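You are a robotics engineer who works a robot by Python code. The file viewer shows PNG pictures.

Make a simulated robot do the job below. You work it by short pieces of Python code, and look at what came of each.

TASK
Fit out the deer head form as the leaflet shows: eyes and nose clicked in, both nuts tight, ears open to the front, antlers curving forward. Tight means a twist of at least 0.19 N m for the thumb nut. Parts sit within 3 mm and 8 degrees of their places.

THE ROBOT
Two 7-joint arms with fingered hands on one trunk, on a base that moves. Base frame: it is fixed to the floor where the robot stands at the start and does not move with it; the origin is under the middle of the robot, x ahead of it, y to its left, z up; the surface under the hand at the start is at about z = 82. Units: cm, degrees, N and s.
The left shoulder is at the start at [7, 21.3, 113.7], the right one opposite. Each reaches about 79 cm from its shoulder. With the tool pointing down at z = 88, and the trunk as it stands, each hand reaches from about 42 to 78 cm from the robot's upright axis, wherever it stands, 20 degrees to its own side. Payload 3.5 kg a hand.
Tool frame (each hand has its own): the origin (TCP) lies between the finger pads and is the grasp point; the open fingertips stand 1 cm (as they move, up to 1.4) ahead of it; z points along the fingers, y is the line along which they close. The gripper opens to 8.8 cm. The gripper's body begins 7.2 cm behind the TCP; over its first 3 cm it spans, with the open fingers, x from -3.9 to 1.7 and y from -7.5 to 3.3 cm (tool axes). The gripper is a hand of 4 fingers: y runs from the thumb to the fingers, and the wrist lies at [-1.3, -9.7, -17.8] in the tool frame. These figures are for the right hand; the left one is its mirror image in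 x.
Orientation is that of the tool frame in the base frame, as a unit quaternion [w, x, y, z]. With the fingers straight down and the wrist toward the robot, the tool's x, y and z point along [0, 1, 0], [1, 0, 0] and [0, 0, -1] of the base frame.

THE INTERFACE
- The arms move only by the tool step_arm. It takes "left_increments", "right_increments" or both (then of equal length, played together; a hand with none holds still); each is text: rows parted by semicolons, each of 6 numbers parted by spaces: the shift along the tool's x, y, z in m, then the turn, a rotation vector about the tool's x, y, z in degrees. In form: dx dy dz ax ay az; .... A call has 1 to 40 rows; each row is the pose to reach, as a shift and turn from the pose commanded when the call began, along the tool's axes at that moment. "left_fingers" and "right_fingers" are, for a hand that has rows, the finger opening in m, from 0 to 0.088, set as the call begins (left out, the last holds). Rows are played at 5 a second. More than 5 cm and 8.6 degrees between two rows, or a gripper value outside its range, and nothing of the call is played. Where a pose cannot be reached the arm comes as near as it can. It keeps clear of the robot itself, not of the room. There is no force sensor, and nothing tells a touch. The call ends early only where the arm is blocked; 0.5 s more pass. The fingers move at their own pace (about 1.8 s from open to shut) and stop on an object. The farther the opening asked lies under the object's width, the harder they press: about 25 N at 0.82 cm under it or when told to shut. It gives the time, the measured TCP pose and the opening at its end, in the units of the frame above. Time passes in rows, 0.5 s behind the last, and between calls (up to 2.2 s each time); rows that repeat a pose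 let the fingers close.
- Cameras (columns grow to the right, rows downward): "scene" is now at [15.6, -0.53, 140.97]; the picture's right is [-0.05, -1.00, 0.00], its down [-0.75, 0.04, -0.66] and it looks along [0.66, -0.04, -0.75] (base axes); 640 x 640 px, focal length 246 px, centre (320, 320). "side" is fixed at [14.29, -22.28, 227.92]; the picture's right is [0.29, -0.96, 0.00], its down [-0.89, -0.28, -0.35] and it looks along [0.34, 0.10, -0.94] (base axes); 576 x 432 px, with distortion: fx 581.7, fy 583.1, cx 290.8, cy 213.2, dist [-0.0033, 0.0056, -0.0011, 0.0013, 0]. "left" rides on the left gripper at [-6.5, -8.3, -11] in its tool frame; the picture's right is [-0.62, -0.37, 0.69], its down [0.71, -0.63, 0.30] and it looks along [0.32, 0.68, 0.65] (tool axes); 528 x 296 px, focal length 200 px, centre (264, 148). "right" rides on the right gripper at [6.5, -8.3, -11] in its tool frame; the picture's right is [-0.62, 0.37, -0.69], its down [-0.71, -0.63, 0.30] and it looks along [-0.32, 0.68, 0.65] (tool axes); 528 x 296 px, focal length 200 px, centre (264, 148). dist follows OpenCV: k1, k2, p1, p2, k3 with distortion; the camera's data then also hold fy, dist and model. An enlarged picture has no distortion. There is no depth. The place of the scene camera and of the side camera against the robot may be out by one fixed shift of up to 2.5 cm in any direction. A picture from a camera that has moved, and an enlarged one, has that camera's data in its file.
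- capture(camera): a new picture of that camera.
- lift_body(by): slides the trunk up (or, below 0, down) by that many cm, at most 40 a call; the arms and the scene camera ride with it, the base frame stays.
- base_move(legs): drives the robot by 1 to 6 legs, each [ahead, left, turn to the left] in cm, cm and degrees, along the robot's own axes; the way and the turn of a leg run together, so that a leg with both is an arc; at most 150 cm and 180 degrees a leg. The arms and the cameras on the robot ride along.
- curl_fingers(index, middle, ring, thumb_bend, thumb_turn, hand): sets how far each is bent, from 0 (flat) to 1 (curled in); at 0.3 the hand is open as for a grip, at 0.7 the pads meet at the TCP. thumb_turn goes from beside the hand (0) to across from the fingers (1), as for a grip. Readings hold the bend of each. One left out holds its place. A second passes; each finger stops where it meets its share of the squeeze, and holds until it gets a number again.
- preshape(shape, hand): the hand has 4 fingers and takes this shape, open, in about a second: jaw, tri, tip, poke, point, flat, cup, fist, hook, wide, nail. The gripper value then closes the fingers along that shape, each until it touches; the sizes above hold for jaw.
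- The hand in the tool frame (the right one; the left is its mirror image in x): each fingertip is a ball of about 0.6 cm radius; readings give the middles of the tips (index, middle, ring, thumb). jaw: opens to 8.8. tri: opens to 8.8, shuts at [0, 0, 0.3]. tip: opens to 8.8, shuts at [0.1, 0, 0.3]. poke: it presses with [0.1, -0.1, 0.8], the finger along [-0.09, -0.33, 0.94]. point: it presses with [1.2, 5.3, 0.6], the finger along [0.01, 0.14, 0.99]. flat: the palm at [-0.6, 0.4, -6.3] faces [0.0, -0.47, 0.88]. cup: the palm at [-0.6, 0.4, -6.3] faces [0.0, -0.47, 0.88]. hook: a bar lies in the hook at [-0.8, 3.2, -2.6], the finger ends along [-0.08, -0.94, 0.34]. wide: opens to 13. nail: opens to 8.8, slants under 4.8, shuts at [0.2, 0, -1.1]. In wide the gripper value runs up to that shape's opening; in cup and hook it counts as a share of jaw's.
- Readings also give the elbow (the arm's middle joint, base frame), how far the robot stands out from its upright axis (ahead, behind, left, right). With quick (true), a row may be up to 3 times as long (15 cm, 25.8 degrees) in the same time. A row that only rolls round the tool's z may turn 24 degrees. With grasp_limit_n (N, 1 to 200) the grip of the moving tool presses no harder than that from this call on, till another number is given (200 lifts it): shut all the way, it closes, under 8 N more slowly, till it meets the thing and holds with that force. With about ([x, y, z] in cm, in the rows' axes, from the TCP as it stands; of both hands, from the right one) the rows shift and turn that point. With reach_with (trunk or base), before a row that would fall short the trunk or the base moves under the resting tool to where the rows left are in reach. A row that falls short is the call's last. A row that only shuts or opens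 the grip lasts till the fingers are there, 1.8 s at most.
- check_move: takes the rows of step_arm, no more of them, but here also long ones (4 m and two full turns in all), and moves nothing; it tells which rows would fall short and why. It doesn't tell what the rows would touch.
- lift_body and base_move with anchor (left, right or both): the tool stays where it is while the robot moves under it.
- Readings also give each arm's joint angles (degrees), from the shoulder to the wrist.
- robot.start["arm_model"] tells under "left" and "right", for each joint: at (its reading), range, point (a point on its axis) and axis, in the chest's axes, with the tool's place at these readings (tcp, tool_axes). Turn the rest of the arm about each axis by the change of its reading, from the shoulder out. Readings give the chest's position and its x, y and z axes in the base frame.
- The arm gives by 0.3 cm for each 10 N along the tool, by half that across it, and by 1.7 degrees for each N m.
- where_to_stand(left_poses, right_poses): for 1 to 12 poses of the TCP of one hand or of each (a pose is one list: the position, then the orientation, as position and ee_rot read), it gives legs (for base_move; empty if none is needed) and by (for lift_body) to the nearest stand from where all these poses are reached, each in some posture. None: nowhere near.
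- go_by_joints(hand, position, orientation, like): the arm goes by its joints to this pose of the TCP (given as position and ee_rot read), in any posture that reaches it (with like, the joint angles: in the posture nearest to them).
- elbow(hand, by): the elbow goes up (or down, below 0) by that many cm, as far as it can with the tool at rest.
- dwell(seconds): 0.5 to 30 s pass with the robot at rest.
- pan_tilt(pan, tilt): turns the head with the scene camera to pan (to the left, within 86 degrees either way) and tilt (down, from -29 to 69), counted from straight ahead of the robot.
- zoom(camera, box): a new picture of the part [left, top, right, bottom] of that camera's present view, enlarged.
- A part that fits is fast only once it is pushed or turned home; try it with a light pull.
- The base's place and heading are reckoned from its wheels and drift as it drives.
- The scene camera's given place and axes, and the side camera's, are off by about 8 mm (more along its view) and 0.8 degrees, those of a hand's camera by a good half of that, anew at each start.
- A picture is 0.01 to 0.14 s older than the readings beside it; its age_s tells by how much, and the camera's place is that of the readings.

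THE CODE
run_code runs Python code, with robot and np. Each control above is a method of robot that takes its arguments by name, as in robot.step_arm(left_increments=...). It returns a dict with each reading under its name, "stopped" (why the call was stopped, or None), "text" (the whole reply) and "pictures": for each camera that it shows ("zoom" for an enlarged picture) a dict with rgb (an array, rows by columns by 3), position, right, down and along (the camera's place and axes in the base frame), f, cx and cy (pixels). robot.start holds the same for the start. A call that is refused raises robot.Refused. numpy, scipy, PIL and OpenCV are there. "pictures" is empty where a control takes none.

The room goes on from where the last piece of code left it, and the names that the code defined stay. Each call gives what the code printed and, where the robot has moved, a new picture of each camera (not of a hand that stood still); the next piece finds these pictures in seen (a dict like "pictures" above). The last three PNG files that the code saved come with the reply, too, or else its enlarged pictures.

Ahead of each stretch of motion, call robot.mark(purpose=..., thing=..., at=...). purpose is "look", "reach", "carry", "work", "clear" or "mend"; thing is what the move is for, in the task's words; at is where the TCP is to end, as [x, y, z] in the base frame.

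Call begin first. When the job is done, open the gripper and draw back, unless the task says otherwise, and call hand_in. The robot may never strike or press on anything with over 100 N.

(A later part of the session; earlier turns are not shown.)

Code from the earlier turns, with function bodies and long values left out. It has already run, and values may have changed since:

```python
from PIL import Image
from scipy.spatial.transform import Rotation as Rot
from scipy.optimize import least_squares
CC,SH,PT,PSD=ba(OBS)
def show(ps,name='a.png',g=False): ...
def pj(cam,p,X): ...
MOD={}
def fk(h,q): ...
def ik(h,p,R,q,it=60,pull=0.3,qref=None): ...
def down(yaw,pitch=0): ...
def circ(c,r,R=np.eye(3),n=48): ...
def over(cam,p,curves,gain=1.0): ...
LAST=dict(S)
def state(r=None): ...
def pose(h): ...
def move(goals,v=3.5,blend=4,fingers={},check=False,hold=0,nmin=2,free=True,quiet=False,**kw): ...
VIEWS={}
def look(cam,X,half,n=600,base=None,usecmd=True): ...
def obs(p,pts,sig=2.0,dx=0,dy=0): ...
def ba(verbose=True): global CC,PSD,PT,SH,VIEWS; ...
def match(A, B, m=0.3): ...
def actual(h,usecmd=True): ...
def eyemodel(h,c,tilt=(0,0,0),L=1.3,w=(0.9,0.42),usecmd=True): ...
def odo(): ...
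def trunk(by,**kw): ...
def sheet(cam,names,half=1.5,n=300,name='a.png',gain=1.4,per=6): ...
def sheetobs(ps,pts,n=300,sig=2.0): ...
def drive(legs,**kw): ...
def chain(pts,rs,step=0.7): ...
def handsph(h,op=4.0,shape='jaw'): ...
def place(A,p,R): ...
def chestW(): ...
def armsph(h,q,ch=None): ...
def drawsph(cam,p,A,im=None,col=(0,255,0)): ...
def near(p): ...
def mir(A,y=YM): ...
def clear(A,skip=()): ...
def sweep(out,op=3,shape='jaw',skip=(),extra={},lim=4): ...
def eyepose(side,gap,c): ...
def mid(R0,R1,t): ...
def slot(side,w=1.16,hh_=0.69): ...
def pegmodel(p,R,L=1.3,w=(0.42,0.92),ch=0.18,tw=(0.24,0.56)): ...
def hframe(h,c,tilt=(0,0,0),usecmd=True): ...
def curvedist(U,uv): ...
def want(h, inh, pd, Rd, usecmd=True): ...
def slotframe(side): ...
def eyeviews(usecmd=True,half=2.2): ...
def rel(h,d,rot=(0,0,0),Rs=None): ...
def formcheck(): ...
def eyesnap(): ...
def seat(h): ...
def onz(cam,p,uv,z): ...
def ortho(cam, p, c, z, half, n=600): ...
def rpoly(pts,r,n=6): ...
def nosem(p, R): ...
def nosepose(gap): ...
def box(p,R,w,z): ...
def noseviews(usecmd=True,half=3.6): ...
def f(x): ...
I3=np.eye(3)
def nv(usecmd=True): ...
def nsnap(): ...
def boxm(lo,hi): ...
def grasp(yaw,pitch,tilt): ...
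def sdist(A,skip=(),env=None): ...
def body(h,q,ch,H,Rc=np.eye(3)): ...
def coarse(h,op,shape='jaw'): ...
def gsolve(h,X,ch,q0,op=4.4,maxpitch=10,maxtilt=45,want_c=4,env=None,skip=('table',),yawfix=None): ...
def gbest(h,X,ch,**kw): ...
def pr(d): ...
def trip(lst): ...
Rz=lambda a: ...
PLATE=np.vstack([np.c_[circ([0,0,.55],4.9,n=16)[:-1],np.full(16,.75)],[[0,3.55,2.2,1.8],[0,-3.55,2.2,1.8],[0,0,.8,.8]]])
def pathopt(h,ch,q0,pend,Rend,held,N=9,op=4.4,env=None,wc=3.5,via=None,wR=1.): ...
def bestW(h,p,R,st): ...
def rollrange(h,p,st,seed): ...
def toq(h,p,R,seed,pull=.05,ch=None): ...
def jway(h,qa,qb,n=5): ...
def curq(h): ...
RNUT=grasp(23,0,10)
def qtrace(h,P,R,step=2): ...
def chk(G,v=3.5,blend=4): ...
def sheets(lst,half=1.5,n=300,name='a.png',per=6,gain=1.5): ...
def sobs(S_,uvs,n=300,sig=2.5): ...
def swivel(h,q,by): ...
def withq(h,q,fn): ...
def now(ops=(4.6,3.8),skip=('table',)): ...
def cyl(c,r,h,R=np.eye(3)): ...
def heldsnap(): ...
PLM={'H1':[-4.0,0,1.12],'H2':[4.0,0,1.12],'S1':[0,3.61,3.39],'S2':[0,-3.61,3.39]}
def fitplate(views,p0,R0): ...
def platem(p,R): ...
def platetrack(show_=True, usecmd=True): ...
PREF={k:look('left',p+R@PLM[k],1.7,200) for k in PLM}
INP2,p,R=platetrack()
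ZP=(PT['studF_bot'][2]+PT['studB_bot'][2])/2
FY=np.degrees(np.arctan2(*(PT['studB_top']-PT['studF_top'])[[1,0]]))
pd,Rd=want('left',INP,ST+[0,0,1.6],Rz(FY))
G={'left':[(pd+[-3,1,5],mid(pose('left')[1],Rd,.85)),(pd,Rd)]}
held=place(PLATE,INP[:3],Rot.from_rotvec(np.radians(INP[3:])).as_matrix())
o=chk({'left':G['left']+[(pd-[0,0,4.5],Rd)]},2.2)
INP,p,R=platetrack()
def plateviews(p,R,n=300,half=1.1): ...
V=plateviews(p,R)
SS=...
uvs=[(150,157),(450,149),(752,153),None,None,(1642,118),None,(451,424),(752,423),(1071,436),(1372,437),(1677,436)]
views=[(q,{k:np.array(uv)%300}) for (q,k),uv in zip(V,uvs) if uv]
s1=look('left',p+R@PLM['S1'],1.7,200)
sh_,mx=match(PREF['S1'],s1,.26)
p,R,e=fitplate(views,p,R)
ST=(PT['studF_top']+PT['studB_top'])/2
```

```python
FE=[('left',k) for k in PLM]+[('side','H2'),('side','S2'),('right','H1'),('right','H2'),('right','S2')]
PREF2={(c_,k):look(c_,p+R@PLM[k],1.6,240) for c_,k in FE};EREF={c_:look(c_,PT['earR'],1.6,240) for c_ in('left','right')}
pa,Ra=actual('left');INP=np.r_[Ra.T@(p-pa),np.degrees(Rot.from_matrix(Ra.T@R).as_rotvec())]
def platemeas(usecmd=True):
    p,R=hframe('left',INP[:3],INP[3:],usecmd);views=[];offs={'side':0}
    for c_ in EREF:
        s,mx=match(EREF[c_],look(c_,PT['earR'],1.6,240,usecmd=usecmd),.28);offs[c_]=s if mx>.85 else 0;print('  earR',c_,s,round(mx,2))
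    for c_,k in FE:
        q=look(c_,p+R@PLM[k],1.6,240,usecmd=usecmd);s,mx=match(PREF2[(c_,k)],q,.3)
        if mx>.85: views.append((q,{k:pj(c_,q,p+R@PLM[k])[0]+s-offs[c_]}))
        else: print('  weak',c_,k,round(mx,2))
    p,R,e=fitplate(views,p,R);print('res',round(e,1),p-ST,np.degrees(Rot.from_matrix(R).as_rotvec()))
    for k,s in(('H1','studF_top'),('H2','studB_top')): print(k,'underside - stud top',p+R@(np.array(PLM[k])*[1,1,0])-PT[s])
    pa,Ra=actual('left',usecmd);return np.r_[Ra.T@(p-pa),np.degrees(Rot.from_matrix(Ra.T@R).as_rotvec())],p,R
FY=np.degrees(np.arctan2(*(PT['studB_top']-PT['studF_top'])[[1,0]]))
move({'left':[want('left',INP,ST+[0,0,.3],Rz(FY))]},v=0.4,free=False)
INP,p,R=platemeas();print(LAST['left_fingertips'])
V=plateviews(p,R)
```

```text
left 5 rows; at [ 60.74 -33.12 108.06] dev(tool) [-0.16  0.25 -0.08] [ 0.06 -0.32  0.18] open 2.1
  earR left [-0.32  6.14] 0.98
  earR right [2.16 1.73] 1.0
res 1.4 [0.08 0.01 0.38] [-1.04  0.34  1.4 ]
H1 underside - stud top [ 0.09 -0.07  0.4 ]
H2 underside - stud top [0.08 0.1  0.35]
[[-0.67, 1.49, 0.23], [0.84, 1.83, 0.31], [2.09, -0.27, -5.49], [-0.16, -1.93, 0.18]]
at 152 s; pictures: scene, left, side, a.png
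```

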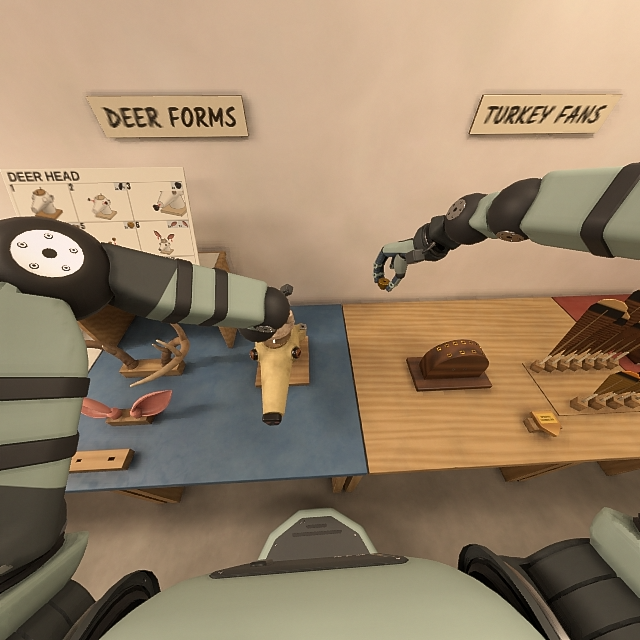

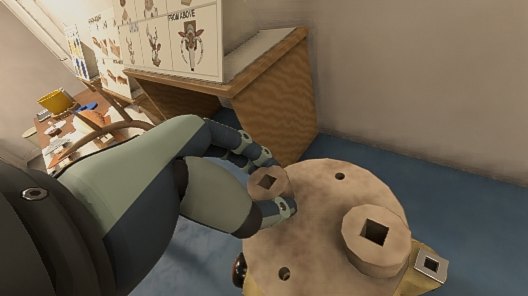

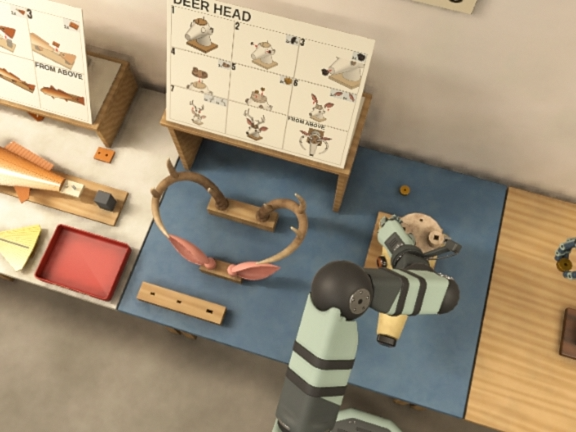

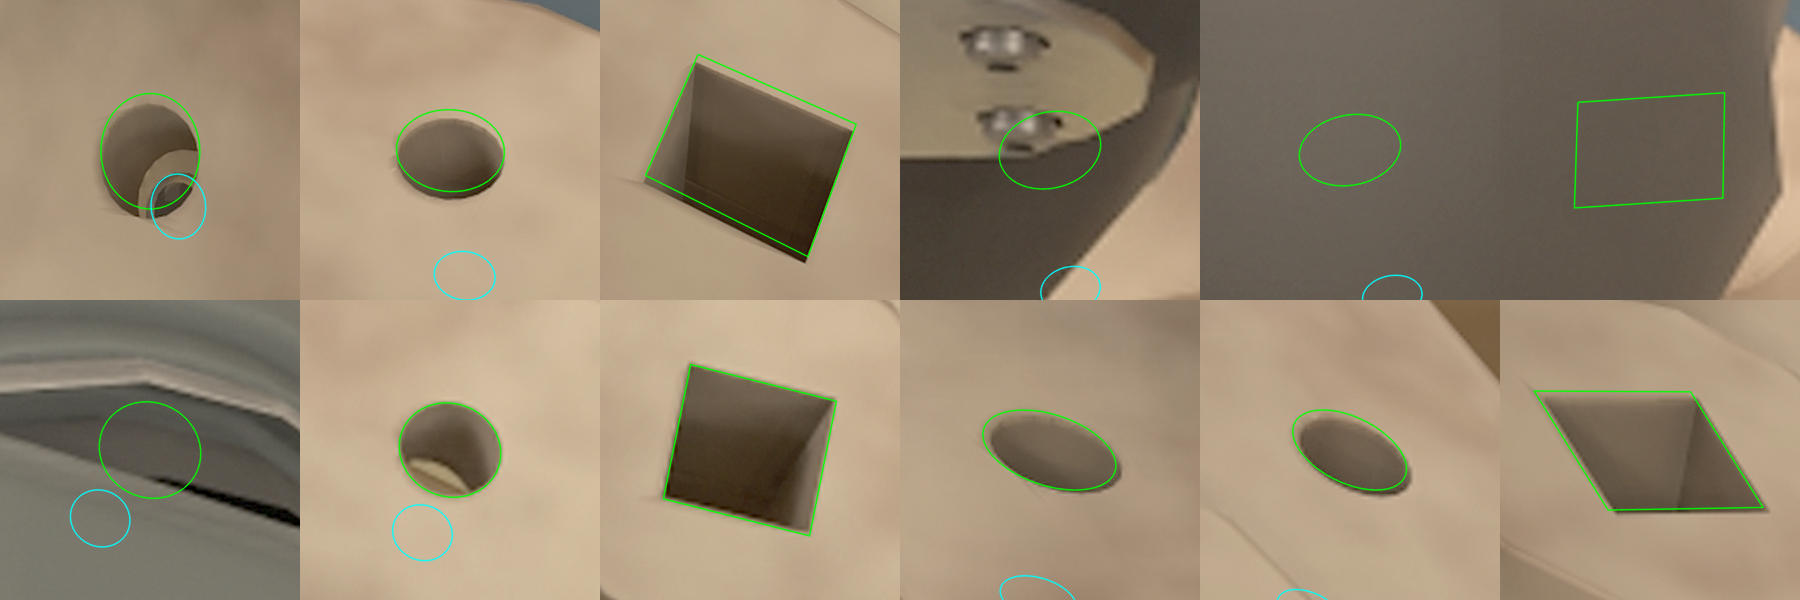

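```python
state()
print(INP,ST,ZP,FY)
```

```text
left [ 60.74 -33.12 108.06] z [0.484, -0.216, -0.848] y [0.496, 0.866, 0.062] open 2.1 q [122.6, 5.6, 46.8, 103.2, 70.2, 20.7, 73.7] elb [34.99, -22.91, 141.19]
right [ 58.14 -62.6  120.4 ] z [-0.071, 0.158, -0.985] y [0.915, 0.403, -0.001] open 1.81 q [151.5, 27.5, 21.0, 99.6, 11.7, -25.3, -30.7] elb [24.6, -79.0, 149.37]
t 151.7 stopped None base [2.4, -45.72, 0.3] chest [2.77, -45.48, 126.92]
[  -0.25   -3.26    2.83  -41.62 -142.06    5.49] [ 60.73 -36.59 105.32] 102.75360523323918 0.14772512924795586
at 152 s; pictures: none, as the robot has not moved
```

```python
robot.mark(purpose="carry",thing="plate",at=[60.7,-33.1,105.1])
pw,Rw=want('left',INP,ST+[0,0,0.05],Rz(FY))
print(pw-pose('left')[0],np.degrees(Rot.from_matrix(Rw@pose('left')[1].T).as_rotvec()))
r=move({'left':[(pw,Rw)]},v=1,free=False)
INP2,p,R=platemeas()
V=plateviews(p,R)
```

```text
[-0.02 -0.06 -0.26] [ 1.04 -0.34 -1.25]
left 2 rows; at [ 60.72 -33.18 107.8 ] dev(tool) [-0.07  0.24 -0.  ] [ 0.06 -0.33  0.09] open 2.1
  earR left [-0.5   6.98] 0.99
  earR right [1.9  1.99] 1.0
res 1.9 [ 0.03 -0.01  0.09] [-0.15  0.13  0.18]
H1 underside - stud top [ 0.03 -0.01  0.1 ]
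H2 underside - stud top [ 0.02 -0.    0.08]
at 153 s; pictures: scene, side, a.png
```

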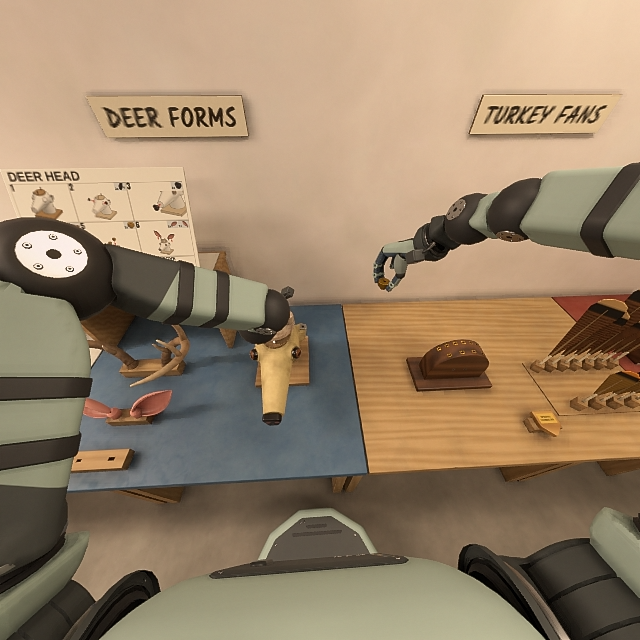

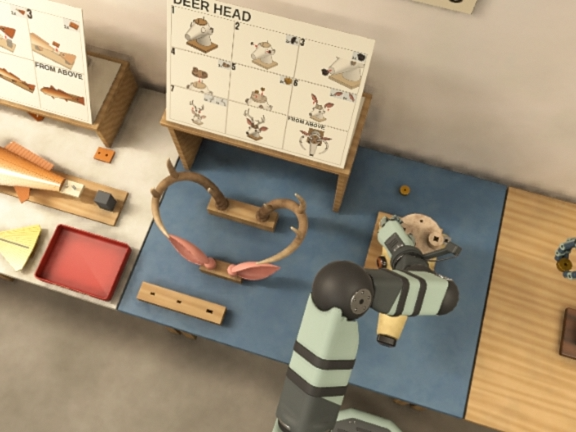

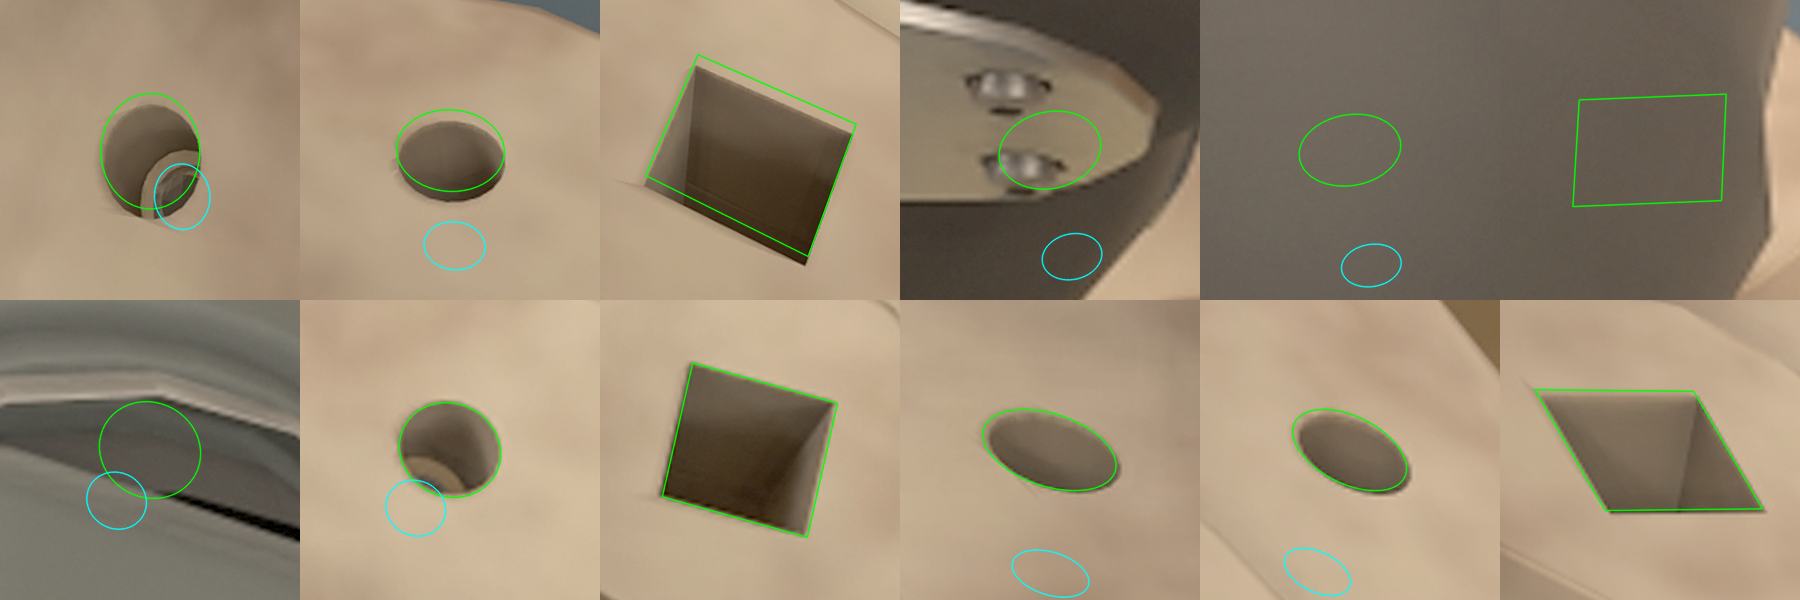

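```python
INP=INP2
p0,R0=pose('left')
r=move({'left':[(p0+[-0.02,0,-1.2],R0)]},v=0.3,free=False)
INP2,p,R=platemeas()
V=plateviews(p,R)
```

```text
left 6 rows; at [ 60.7  -33.18 106.6 ] dev(tool) [-0.2   0.14 -0.09] [ 0.08 -0.08  0.32] open 2.1
  earR left [-1.5  13.39] 0.99
  earR right [1.79 1.81] 1.0
  weak side H2 0.78
res 1.9 [ 0.03  0.   -1.09] [0.28 0.02 0.06]
H1 underside - stud top [ 0.03  0.01 -1.09]
H2 underside - stud top [ 0.03 -0.   -1.1 ]
at 154 s; pictures: scene, left, side, a.png
```

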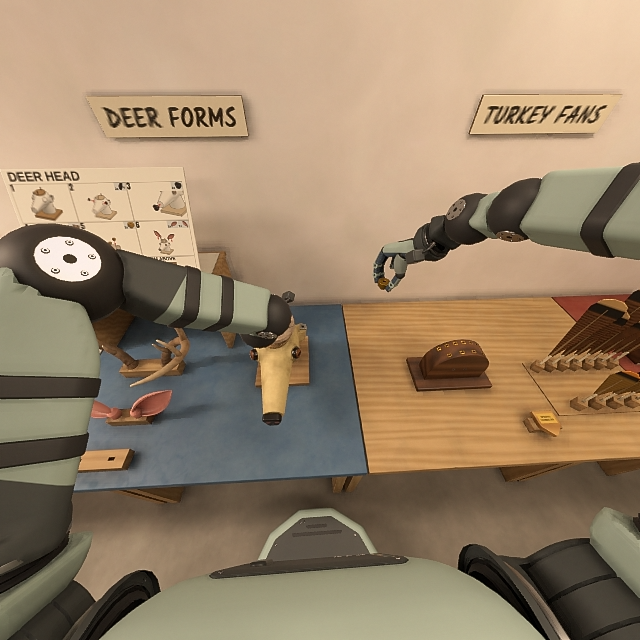

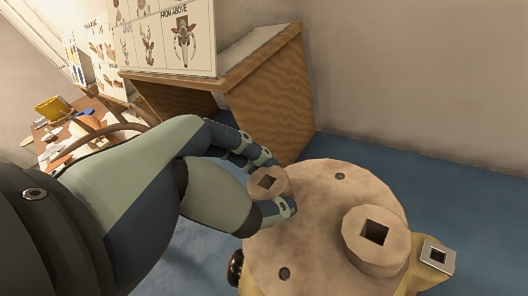

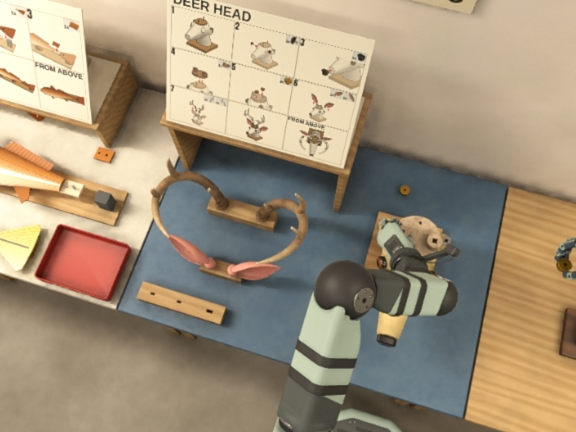

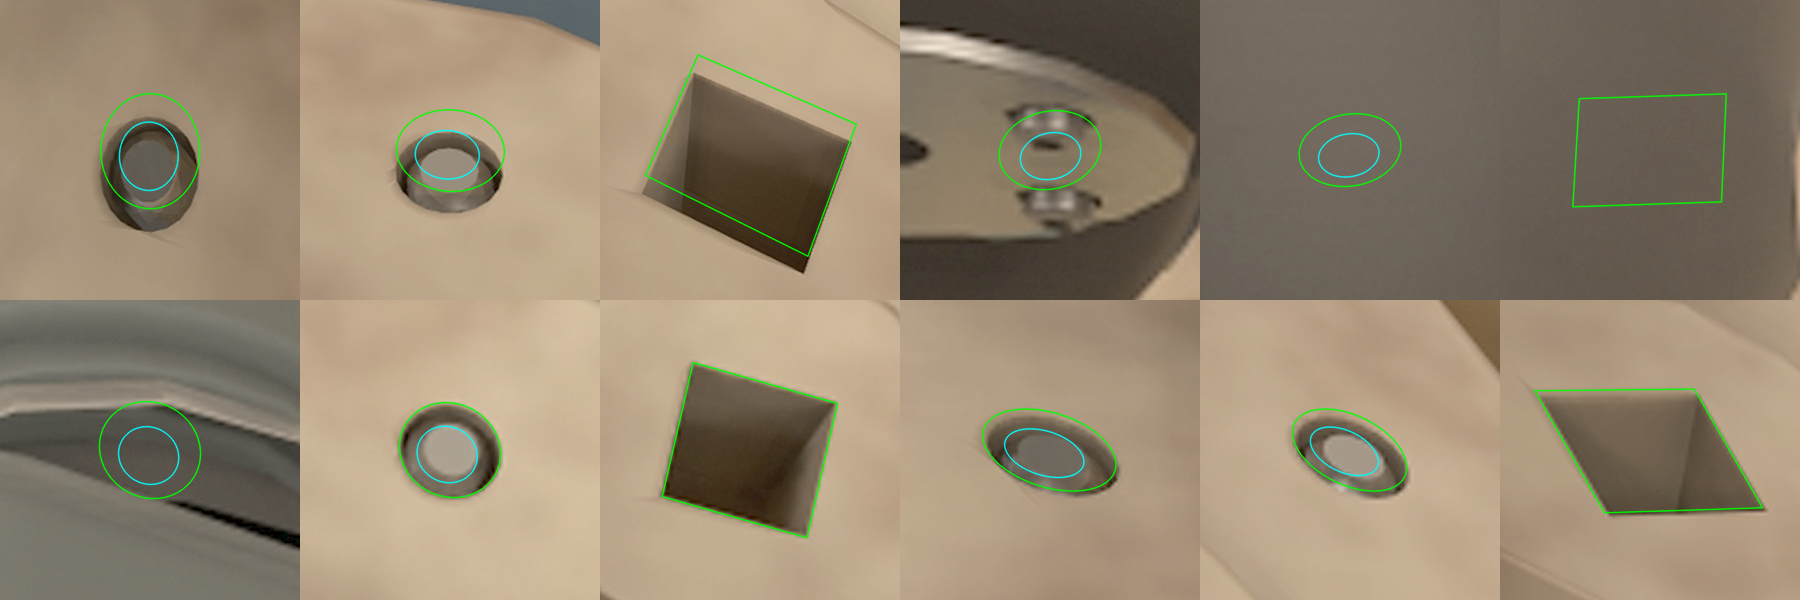

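```python
p0,R0=pose('left')
r=move({'left':[(p0+[-0.01,0,-1.62],R0)]},v=0.4,free=False)
try:
    INP3,p,R=platemeas()
except Exception as e: print(e)
p=ST*[1,1,0]+[0,0,ZP];R=Rz(FY)
V=plateviews(p,R,half=1.8)
```

```text
left 6 rows; at [ 60.69 -33.18 104.98] dev(tool) [-0.36  0.17 -0.27] [-0.15 -0.4   0.29] open 2.11
  earR left [-0.5   7.18] 0.96
  earR right [-2.43 -1.21] 1.0
  weak left H1 0.53
  weak left H2 0.46
  weak side H2 0.45
  weak right H1 0.37
  weak right H2 0.46
res 1.5 [-0.85 -0.05 -2.41] [-0.09 13.89  0.06]
H1 underside - stud top [-0.73 -0.04 -1.45]
H2 underside - stud top [-0.97 -0.05 -3.37]
at 156 s; pictures: scene, left, side, a.png
```

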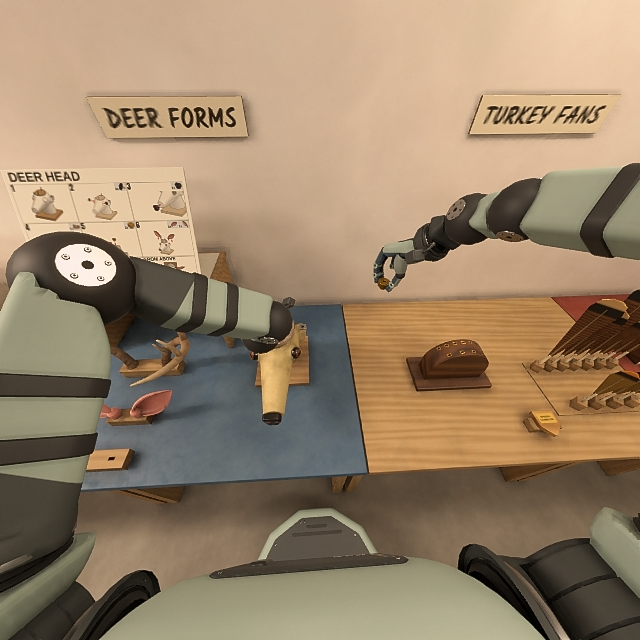

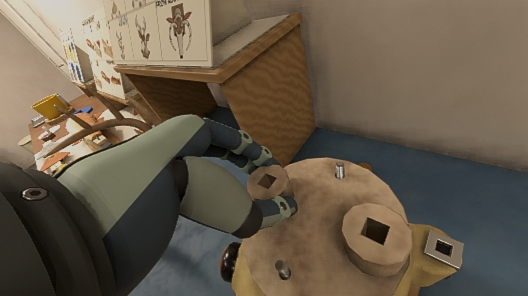

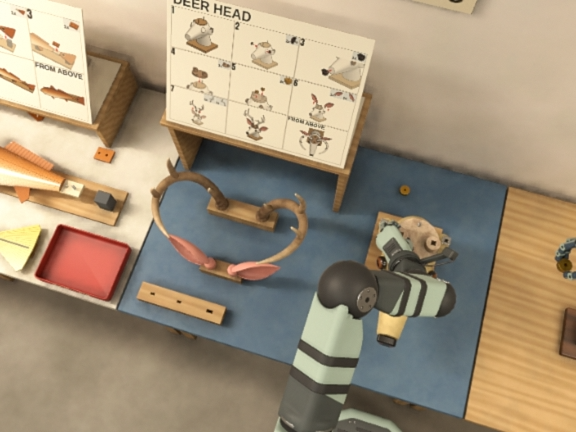

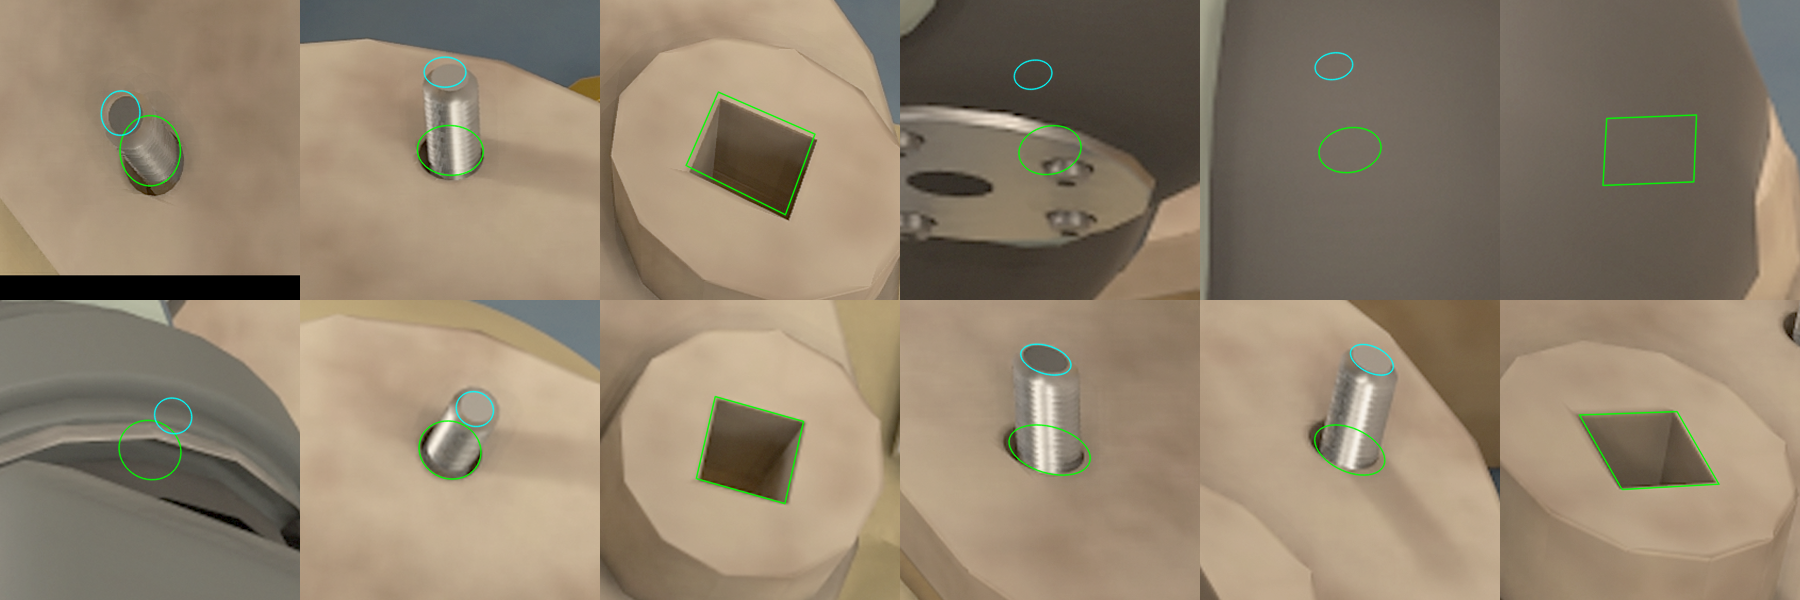

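```python
pa,Ra=actual('right')
print(pa,Ra,LAST['right_fingertips'])
X=pa+[0,0,-.3]
Q={c:look(c,X,2.6,600) for c in('right','scene','side')}
Rn=Ra@RNUT.T
show([over(c,Q[c],[circ(pa+[0,0,.15],1.3,Rn),circ(pa+[0,0,.15],.3,Rn),circ(pa+[0,0,-.9],1.3,Rn)],1.7) for c in Q])
```

```text
[ 58.05 -62.6  120.42] [[-0.4   0.92 -0.07]
 [ 0.9   0.4   0.16]
 [ 0.17 -0.   -0.98]] [[0.72, 1.45, 0.33], [-0.68, 1.53, 0.31], [-2.06, -0.37, -5.48], [-0.02, -1.6, 0.29]]
at 156 s; pictures: a.png
```

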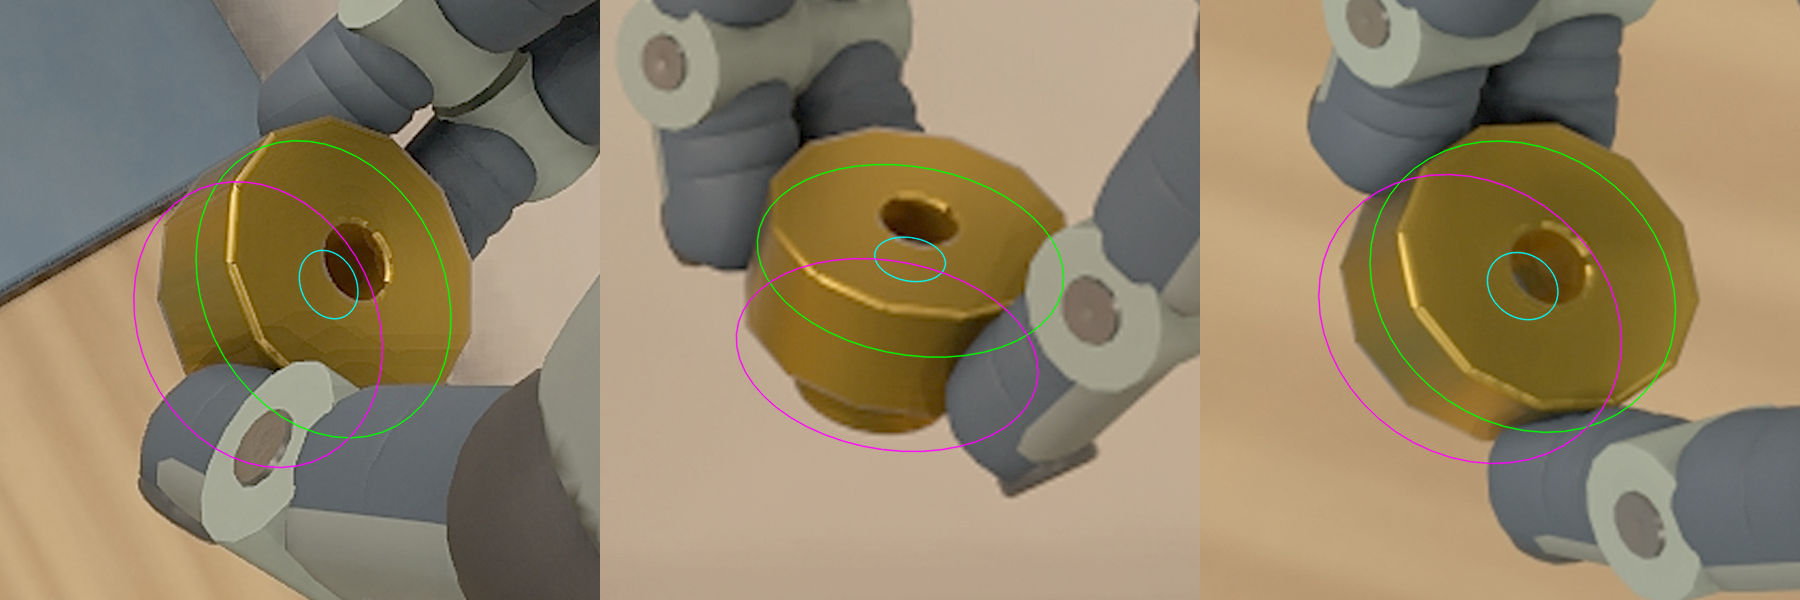

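```python
def nutv(p,R,ph,r=1.3,hh=1.05):
    a=np.radians(ph+30*np.arange(12));top=np.c_[r*np.cos(a),r*np.sin(a),0*a]
    return p+top@R.T,p+(top-[0,0,hh])@R.T
def nutm(p,R,ph=0,r=1.3,hh=1.05):
    t,b=nutv(p,R,ph,r,hh);return [np.vstack([t,t[:1]]),circ(p,.33,R),np.vstack([b,b[:1]]),circ(p-R[:,2]*1.65,.7,R)]
def fitnut(views,p0,R0,free=(),r=None):
    best_=None
    for ph0 in(0,10,20):
        def f(x):
            R=Rot.from_rotvec(np.radians([x[3],x[4],0])).as_matrix()@R0;t,b=nutv(x[:3],R,x[5],x[6],x[7]);out=[]
            for i,(q,top,bot,c) in enumerate(views):
                o=x[8+2*i:10+2*i]
                for pts,M in((top,t),(bot,b),(c,x[None,:3])):
                    uv=pj(q['cam'],q,M)+o
                    for w in pts: d=uv-np.array(w)%600;out.append(d[np.argmin(np.linalg.norm(d,axis=1))])
                out.append(o*(.15 if q['cam'] in free else 3))
            return np.concatenate(out)
        s=least_squares(f,np.r_[p0,0,0,ph0,1.3,1.05,np.zeros(2*len(views))],loss='soft_l1',f_scale=3)
        if best_ is None or s.cost<best_.cost: best_=s
    x=best_.x;print('rms',np.sqrt(np.mean(best_.fun**2)),'r,h',x[6:8],'offs',x[8:])
    return x[:3],Rot.from_rotvec(np.radians([x[3],x[4],0])).as_matrix()@R0,x[5]
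views=[(Q['right'],[(330,117),(470,262),(472,335),(262,345),(230,264),(236,180)],[(157,298),(163,222)],[(356,261)]),
(Q['scene'],[(945,136),(1020,170),(1063,218),(965,318),(885,308),(808,275),(765,222)],[(745,320),(790,372),(862,410)],[(919,220)]),
(Q['side'],[(1474,126),(1552,126),(1627,162),(1682,224),(1699,299),(1676,366),(1619,406),(1540,405),(1466,372),(1413,308),(1398,235)],[(1340,270),(1355,342)],[(1550,266)])]
pn,Rn,ph=fitnut(views,pa+[0,0,.45],I3,free=('scene','side'))
print(pn,Rn[:,2],ph,'in tool',Ra.T@(pn-pa),Ra.T@Rn[:,2])
show([over(c,Q[c],nutm(pn,Rn,ph),1.7) for c in Q])
```

```text
rms 2.2171525392294895 r,h [1.31 1.04] offs [-0.02 -0.03  4.17  3.43  8.43 -0.96]
[ 58.09 -62.55 120.99] [ 0.04 -0.04  1.  ] 4.693958613575361 in tool [ 0.13  0.06 -0.55] [ 0.12  0.02 -0.99]
at 156 s; pictures: a.png
```

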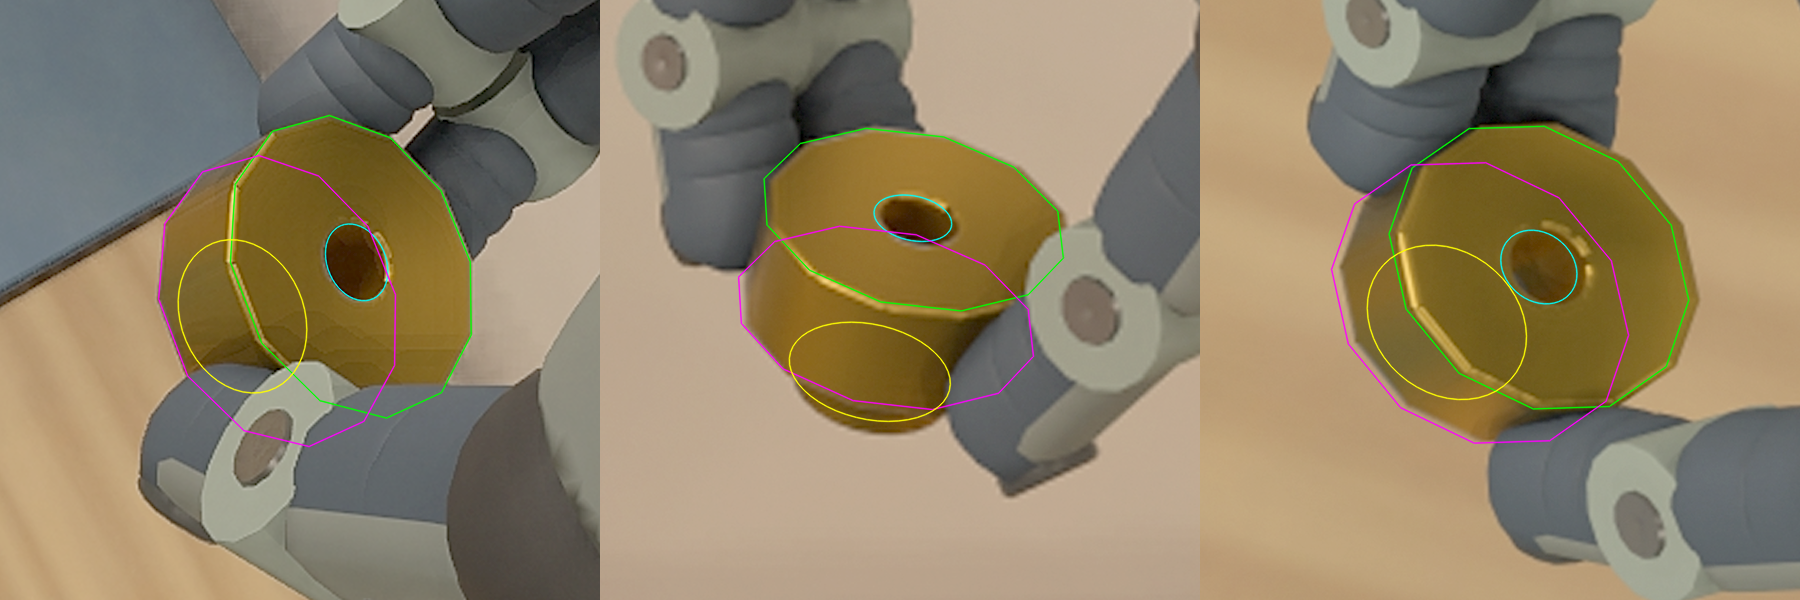

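```python
ax=Ra.T@Rn[:,2];Rin=Ra.T@Rn
INN=np.r_[Ra.T@(pn-pa),np.degrees(Rot.from_matrix(Rin).as_rotvec())]
def nutpose(top,yaw,inh):
    Ri=Rot.from_rotvec(np.radians(inh[3:])).as_matrix();Rt=Ri.T
    y0=np.degrees(np.arctan2(Rt[1,1],Rt[0,1]));Rt=Rz(yaw-y0)@Rt
    return np.array(top)-Rt@inh[:3],Rt
INV=np.r_[0,0,-.3,np.degrees(Rot.from_matrix(down(0).T).as_rotvec())]
def stroke(top,inh,ch,q,y0,y1,verbose=False,step=12,head=0):
    Rc=Rz(head);ch=np.array(ch,float);y=y0;s=np.sign(y1-y0)*step;H=coarse('right',3);cl=99;mg=99
    while (y1-y)*s>1e-6:
        p,R=nutpose(top,y+s,inh);qn,e,m,pts=ik('right',Rc.T@(p-ch),Rc.T@R,q,14,pull=.05)
        if e>.15 or m<1: break
        if verbose: print(y+s,np.round(qn),round(m),'dq',round(np.abs(qn-q).max()),np.round(Rc@pts[3]+ch))
        y+=s;q=qn
    return y,q
print(MOD['right']['rng'].T)
for st in [(14,-26),(12,-26),(16,-26),(14,-22),(14,-30),(18,-26),(18,-30),(21,-26),(10,-30)]:
    ch=np.array([st[0]+.37,st[1]+.24,127]);o=[]
    for stud in('studF_top','studB_top'):
        top=PT[stud]+[0,0,1.2]
        p,R=nutpose(top,23,INV);q,e,m,_=ik('right',p-ch,R,curq('right'),60,pull=.05)
        ya,qa=stroke(top,INV,ch,q,23,300);yb,qb=stroke(top,INV,ch,qa,ya,-300);yc,qc=stroke(top,INV,ch,qb,yb,300)
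        o.append((ya,yb,yc))
    print(st,o)
```

```text
[[ -66.  -23. -147.    2.  -84. -115. -172.]
 [ 170.  147.  147.  144.   84.  115.  172.]]
(14, -26) [(np.int64(203), np.int64(-193), np.int64(203)), (np.int64(227), np.int64(-85), np.int64(227))]
(12, -26) [(np.int64(203), np.int64(-205), np.int64(-145)), (np.int64(239), np.int64(-85), np.int64(239))]
(16, -26) [(np.int64(203), np.int64(-193), np.int64(191)), (np.int64(215), np.int64(-97), np.int64(215))]
(14, -22) [(np.int64(203), np.int64(-205), np.int64(203)), (np.int64(227), np.int64(-109), np.int64(227))]
(14, -30) [(np.int64(203), np.int64(-97), np.int64(203)), (np.int64(239), np.int64(-73), np.int64(239))]
(18, -26) [(np.int64(191), np.int64(35), np.int64(203)), (np.int64(215), np.int64(-109), np.int64(203))]
(18, -30) [(np.int64(203), np.int64(-181), np.int64(-121)), (np.int64(215), np.int64(-73), np.int64(215))]
(21, -26) [(23, 23, 23), (np.int64(203), np.int64(-205), np.int64(-133))]
(10, -30) [(np.int64(215), np.int64(-73), np.int64(215)), (np.int64(167), np.int64(-61), np.int64(167))]
at 156 s; pictures: none, as the robot has not moved
```

```python
for st in [(14,-24),(10,-24)]:
    ch=np.array([st[0]+.37,st[1]+.24,127]);top=PT['studF_top']+[0,0,1.2];print(st)
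    p,R=nutpose(top,23,INV);q,e,m,_=ik('right',p-ch,R,curq('right'),60,pull=.05)
    ya,qa=stroke(top,INV,ch,q,23,191);yb,qb=stroke(top,INV,ch,qa,ya,-170,True,24);print('back');yc,qc=stroke(top,INV,ch,qb,yb,191,True,24)
print(fk('right',curq('right'))[2]+chestW()[0])
```

```text
(14, -24)
167 [ 129.    0.    9.   88.  -20.  -75. -141.] 23 dq 18 [ 46. -45. 143.]
143 [ 130.   11.   14.   94.  -15.  -66. -125.] 34 dq 16 [ 45. -50. 144.]
119 [ 133.   20.   16.  102.  -11.  -52. -111.] 37 dq 15 [ 43. -54. 144.]
95 [137.  27.  17. 112.  -6. -34. -96.] 32 dq 17 [ 41. -58. 145.]
71 [141.  32.  18. 121.  -1. -15. -79.] 23 dq 20 [ 39. -60. 145.]
47 [143.  31.  20. 130.   6.   5. -57.] 14 dq 22 [ 39. -60. 146.]
23 [145.  23.  24. 135.  18.  20. -24.] 9 dq 33 [ 39. -55. 148.]
-1 [145.   8.  31. 136.  35.  21.  18.] 8 dq 42 [ 40. -48. 150.]
-25 [144.  -3.  37. 132.  48.   8.  50.] 12 dq 32 [ 40. -42. 149.]
-49 [141.  -9.  40. 123.  57. -10.  70.] 14 dq 20 [ 41. -39. 148.]
-73 [137. -12.  41. 112.  63. -27.  83.] 11 dq 17 [ 42. -37. 146.]
-97 [132. -14.  38. 100.  68. -42.  92.] 9 dq 16 [ 44. -36. 144.]
-121 [127. -14.  34.  89.  72. -57. 101.] 9 dq 15 [ 45. -36. 142.]
-145 [123. -12.  31.  80.  74. -69. 113.] 10 dq 12 [ 46. -37. 141.]
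-169 [119.  -5.  35.  75.  77. -74. 130.] 7 dq 17 [ 48. -41. 139.]
-193 [114.  10.  50.  76.  80. -67. 153.] 4 dq 24 [ 49. -48. 137.]
back
-169 [120.  -5.  34.  76.  75. -74. 131.] 9 dq 23 [ 48. -41. 139.]
-145 [125. -13.  28.  82.  67. -71. 117.] 10 dq 13 [ 46. -37. 141.]
-121 [130. -17.  29.  91.  62. -60. 107.] 6 dq 11 [ 44. -35. 143.]
-97 [136. -18.  33. 102.  58. -46.  96.] 5 dq 15 [ 42. -35. 145.]
-73 [140. -16.  36. 113.  55. -29.  85.] 7 dq 17 [ 41. -35. 147.]
-49 [143. -11.  38. 124.  52. -10.  71.] 12 dq 18 [ 40. -38. 149.]
-25 [144.  -4.  37. 132.  47.   8.  50.] 12 dq 20 [ 40. -42. 150.]
-1 [144.  10.  33. 136.  38.  21.  18.] 8 dq 33 [ 40. -49. 149.]
23 [142.  27.  29. 135.  24.  20. -25.] 9 dq 42 [ 40. -57. 147.]
47 [140.  38.  27. 130.  15.   5. -59.] 14 dq 34 [ 39. -62. 144.]
71 [137.  39.  27. 121.  10. -15. -82.] 23 dq 24 [ 39. -63. 143.]
95 [ 133.   35.   27.  112.    7.  -34. -101.] 32 dq 20 [ 41. -61. 142.]
119 [ 130.   26.   26.  102.    5.  -52. -118.] 40 dq 18 [ 43. -57. 143.]
143 [ 129.   15.   22.   94.    1.  -66. -134.] 38 dq 17 [ 45. -52. 143.]
167 [ 129.    2.   15.   89.   -6.  -76. -150.] 22 dq 16 [ 46. -46. 143.]
191 [ 130.  -11.    5.   87.  -18.  -79. -164.] 8 dq 14 [ 45. -39. 144.]
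(10, -24)
167 [ 121.    1.    9.   73.  -31.  -83. -131.] 24 dq 15 [ 44. -45. 140.]
143 [ 124.    9.   13.   80.  -24.  -72. -118.] 32 dq 13 [ 43. -49. 141.]
119 [ 128.   17.   15.   90.  -18.  -57. -105.] 40 dq 15 [ 41. -53. 142.]
95 [132.  23.  16. 101. -12. -40. -92.] 38 dq 18 [ 39. -56. 144.]
71 [137.  27.  16. 112.  -6. -20. -77.] 32 dq 20 [ 37. -58. 145.]
47 [140.  27.  19. 121.   2.  -0. -56.] 23 dq 21 [ 36. -58. 146.]
23 [142.  21.  23. 127.  15.  15. -26.] 17 dq 30 [ 36. -54. 148.]
-1 [142.   9.  29. 127.  33.  17.  11.] 17 dq 37 [ 37. -48. 149.]
-25 [140.  -1.  35. 123.  48.   6.  42.] 21 dq 31 [ 38. -43. 148.]
-49 [137.  -7.  38. 114.  59. -10.  61.] 16 dq 19 [ 39. -40. 147.]
-73 [132. -12.  38. 101.  66. -27.  74.] 11 dq 17 [ 40. -37. 144.]
-97 [127. -16.  34.  87.  72. -44.  82.] 7 dq 17 [ 41. -35. 142.]
-121 [121. -20.  25.  73.  77. -63.  88.] 3 dq 19 [ 42. -34. 139.]
back
-97 [128. -17.  32.  88.  70. -45.  83.] 6 dq 18 [ 40. -35. 142.]
-73 [134. -13.  36. 102.  63. -28.  75.] 10 dq 17 [ 39. -37. 145.]
-49 [138.  -9.  37. 114.  56. -11.  62.] 14 dq 18 [ 38. -39. 147.]
-25 [140.  -1.  35. 123.  48.   6.  42.] 21 dq 20 [ 38. -43. 148.]
-1 [141.  11.  31. 127.  36.  17.  10.] 17 dq 32 [ 37. -49. 148.]
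23 [140.  25.  28. 126.  21.  15. -28.] 18 dq 38 [ 37. -56. 146.]
47 [138.  32.  25. 121.  10.  -0. -58.] 23 dq 31 [ 36. -60. 144.]
71 [135.  33.  24. 112.   4. -20. -80.] 32 dq 22 [ 37. -60. 143.]
95 [130.  28.  24. 101.  -1. -40. -97.] 40 dq 20 [ 39. -58. 142.]
119 [ 127.   21.   22.   90.   -5.  -58. -113.] 43 dq 18 [ 41. -54. 142.]
143 [ 124.   11.   18.   81.  -11.  -73. -127.] 34 dq 15 [ 43. -50. 141.]
167 [ 122.    1.   11.   75.  -20.  -83. -140.] 24 dq 13 [ 44. -45. 140.]
191 [ 122.  -10.    2.   72.  -33.  -87. -151.] 13 dq 13 [ 43. -40. 140.]
[[  9.64 -60.34 127.03]
 [  9.64 -67.08 127.03]
 [ 13.38 -71.18 133.94]
 [ 24.71 -79.8  149.18]
 [ 44.44 -72.31 141.84]
 [ 50.39 -70.75 138.03]
 [ 53.14 -68.74 133.72]]
at 156 s; pictures: none, as the robot has not moved
```

```python
CAML=dict(pos=np.array([-6.5,-8.3,-11]),r=np.array([-.62,-.37,.69]),d=np.array([.71,-.63,.30]),a=np.array([.32,.68,.65]))
def lproj(p,R,X):
    v=(np.atleast_2d(X)-p)@R-CAML['pos'];return np.c_[264+200*(v@CAML['r'])/(v@CAML['a']),148+200*(v@CAML['d'])/(v@CAML['a']),np.linalg.norm(v,axis=1)]
ST1=np.array([14.37,-23.76,127]);XS=[PT['studF_top'],PT['studB_top'],[47,2.9,86],[47,9,86]]
print(pose('left'),np.degrees(np.arctan2(pose('left')[1][1,1],pose('left')[1][0,1])))
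for P_ in([44,-12,116],[46,-14,117]):
  for yaw in(0,-20,-40):
    for pit,tl in((0,0),(20,0),(0,-25),(0,25),(20,25)):
        R=grasp(yaw,pit,tl);q,e,m,pts=ik('left',np.array(P_)-ST1,R,curq('left'),60,pull=.05)
        print(P_,yaw,pit,tl,np.round(R[:,2],2),np.round(lproj(np.array(P_),R,XS)[:3]).tolist(),round(e,1),round(m),np.round(q))
```

```text
(array([ 60.69, -33.18, 104.98]), array([[-0.71,  0.51,  0.48],
       [ 0.48,  0.85, -0.21],
       [-0.52,  0.08, -0.85]])) 58.929896940702854
[44, -12, 116] 0 0 0 [ 0.  0. -1.] [[427.0, -25.0, 35.0], [374.0, -28.0, 40.0], [317.0, 247.0, 48.0]] 15.7 0 [155.  31.  80. 144.  69. -12.  40.]
[44, -12, 116] 0 20 0 [-0.34  0.   -0.94] [[394.0, -67.0, 34.0], [339.0, -83.0, 39.0], [286.0, 205.0, 49.0]] 0.8 0 [149.  33.  71. 144.  64. -25.  21.]
[44, -12, 116] 0 0 -25 [ 0.   -0.42 -0.91] [[398.0, 71.0, 39.0], [361.0, 55.0, 44.0], [251.0, 280.0, 47.0]] 23.7 0 [147.  72.  80. 144.  66.  -5.  24.]
[44, -12, 116] 0 0 25 [ 0.    0.42 -0.91] [[428.0, -191.0, 31.0], [354.0, -149.0, 37.0], [377.0, 207.0, 46.0]] 5.2 0 [158.   1.  79. 144.  72. -22.  38.]
[44, -12, 116] 0 20 25 [-0.31  0.42 -0.85] [[354.0, -222.0, 31.0], [277.0, -194.0, 36.0], [335.0, 171.0, 48.0]] 0.0 7 [153.   9.  70. 137.  68. -32.  14.]
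[44, -12, 116] -20 0 0 [ 0.  0. -1.] [[345.0, 11.0, 38.0], [306.0, 19.0, 43.0], [332.0, 274.0, 47.0]] 16.8 0 [151.  47.  79. 144.  65.  -8.  10.]
[44, -12, 116] -20 20 0 [-0.32  0.12 -0.94] [[308.0, -35.0, 36.0], [262.0, -32.0, 41.0], [301.0, 225.0, 48.0]] 0.3 0 [148.  37.  71. 144.  61. -23.  -0.]
[44, -12, 116] -20 0 -25 [-0.14 -0.4  -0.91] [[335.0, 72.0, 41.0], [301.0, 65.0, 46.0], [261.0, 313.0, 46.0]] 14.8 0 [141.  77.  73. 144.  55.  -8.  -8.]
[44, -12, 116] -20 0 25 [ 0.14  0.4  -0.91] [[329.0, -69.0, 35.0], [291.0, -38.0, 41.0], [399.0, 232.0, 46.0]] 13.6 0 [158.  13.  83. 144.  71. -12.  24.]
[44, -12, 116] -20 20 25 [-0.15  0.5  -0.85] [[263.0, -100.0, 34.0], [220.0, -68.0, 39.0], [355.0, 188.0, 47.0]] 0.0 1 [153.  14.  74. 143.  67. -24.   1.]
[44, -12, 116] -40 0 0 [ 0.  0. -1.] [[292.0, 49.0, 40.0], [262.0, 62.0, 45.0], [357.0, 301.0, 46.0]] 13.8 0 [146.  59.  75. 144.  58.  -9. -21.]
[44, -12, 116] -40 20 0 [-0.26  0.22 -0.94] [[250.0, 7.0, 38.0], [213.0, 20.0, 43.0], [323.0, 241.0, 48.0]] 0.0 1 [146.  40.  70. 143.  57. -24. -22.]
[44, -12, 116] -40 0 -25 [-0.27 -0.32 -0.91] [[284.0, 84.0, 42.0], [252.0, 84.0, 47.0], [281.0, 345.0, 45.0]] 4.4 0 [138.  75.  66. 144.  46. -18. -33.]
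[44, -12, 116] -40 0 25 [ 0.27  0.32 -0.91] [[286.0, 7.0, 38.0], [263.0, 34.0, 44.0], [433.0, 256.0, 44.0]] 20.0 0 [155.  32.  84. 144.  68.  -5.  -1.]
[44, -12, 116] -40 20 25 [ 0.03  0.52 -0.85] [[223.0, -15.0, 37.0], [199.0, 16.0, 43.0], [382.0, 199.0, 46.0]] 4.3 0 [152.  21.  77. 144.  65. -18. -16.]
[46, -14, 117] 0 0 0 [ 0.  0. -1.] [[429.0, 0.0, 34.0], [376.0, -7.0, 39.0], [318.0, 262.0, 49.0]] 8.8 0 [154.  25.  77. 144.  68. -10.  38.]
[46, -14, 117] 0 20 0 [-0.34  0.   -0.94] [[395.0, -34.0, 33.0], [340.0, -54.0, 37.0], [288.0, 217.0, 50.0]] 0.0 6 [148.  29.  70. 138.  64. -25.  19.]
[46, -14, 117] 0 0 -25 [ 0.   -0.42 -0.91] [[396.0, 88.0, 38.0], [360.0, 69.0, 42.0], [248.0, 297.0, 48.0]] 18.0 0 [147.  57.  76. 144.  62.   2.  30.]
[46, -14, 117] 0 0 25 [ 0.    0.42 -0.91] [[441.0, -149.0, 29.0], [363.0, -118.0, 35.0], [382.0, 221.0, 48.0]] 0.0 2 [158.  -1.  76. 142.  72. -22.  32.]
[46, -14, 117] 0 20 25 [-0.31  0.42 -0.85] [[369.0, -169.0, 29.0], [292.0, -153.0, 34.0], [340.0, 182.0, 49.0]] 0.0 14 [153.   5.  68. 130.  69. -33.   9.]
[46, -14, 117] -20 0 0 [ 0.  0. -1.] [[353.0, 27.0, 36.0], [312.0, 32.0, 41.0], [338.0, 292.0, 48.0]] 10.3 0 [150.  39.  77. 144.  63.  -5.  10.]
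[46, -14, 117] -20 20 0 [-0.32  0.12 -0.94] [[317.0, -13.0, 35.0], [270.0, -13.0, 39.0], [307.0, 237.0, 50.0]] 0.0 6 [147.  32.  70. 138.  61. -24.  -2.]
[46, -14, 117] -20 0 -25 [-0.14 -0.4  -0.91] [[339.0, 86.0, 39.0], [304.0, 77.0, 44.0], [262.0, 334.0, 47.0]] 10.0 0 [141.  66.  70. 144.  51.  -4.  -5.]
[46, -14, 117] -20 0 25 [ 0.14  0.4  -0.91] [[345.0, -52.0, 33.0], [302.0, -24.0, 39.0], [410.0, 248.0, 47.0]] 6.7 0 [157.   9.  79. 144.  70. -10.  20.]
[46, -14, 117] -20 20 25 [-0.15  0.5  -0.85] [[282.0, -78.0, 32.0], [236.0, -51.0, 38.0], [365.0, 198.0, 49.0]] 0.0 8 [152.  11.  72. 136.  67. -25.  -4.]
[46, -14, 117] -40 0 0 [ 0.  0. -1.] [[302.0, 58.0, 39.0], [270.0, 70.0, 44.0], [370.0, 320.0, 47.0]] 7.9 0 [146.  50.  74. 144.  55.  -6. -20.]
[46, -14, 117] -40 20 0 [-0.26  0.22 -0.94] [[262.0, 20.0, 37.0], [224.0, 32.0, 41.0], [333.0, 252.0, 49.0]] 0.0 8 [146.  35.  69. 136.  57. -25. -23.]
[46, -14, 117] -40 0 -25 [-0.27 -0.32 -0.91] [[291.0, 94.0, 41.0], [257.0, 94.0, 45.0], [289.0, 368.0, 46.0]] 0.0 0 [138.  67.  65. 144.  42. -16. -31.]
[46, -14, 117] -40 0 25 [ 0.27  0.32 -0.91] [[299.0, 14.0, 36.0], [273.0, 40.0, 42.0], [453.0, 273.0, 45.0]] 13.0 0 [154.  24.  80. 144.  67.  -1.  -2.]
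[46, -14, 117] -40 20 25 [ 0.03  0.52 -0.85] [[241.0, -7.0, 35.0], [213.0, 23.0, 41.0], [397.0, 209.0, 47.0]] 0.0 3 [151.  17.  75. 141.  65. -19. -20.]
at 156 s; pictures: none, as the robot has not moved
```

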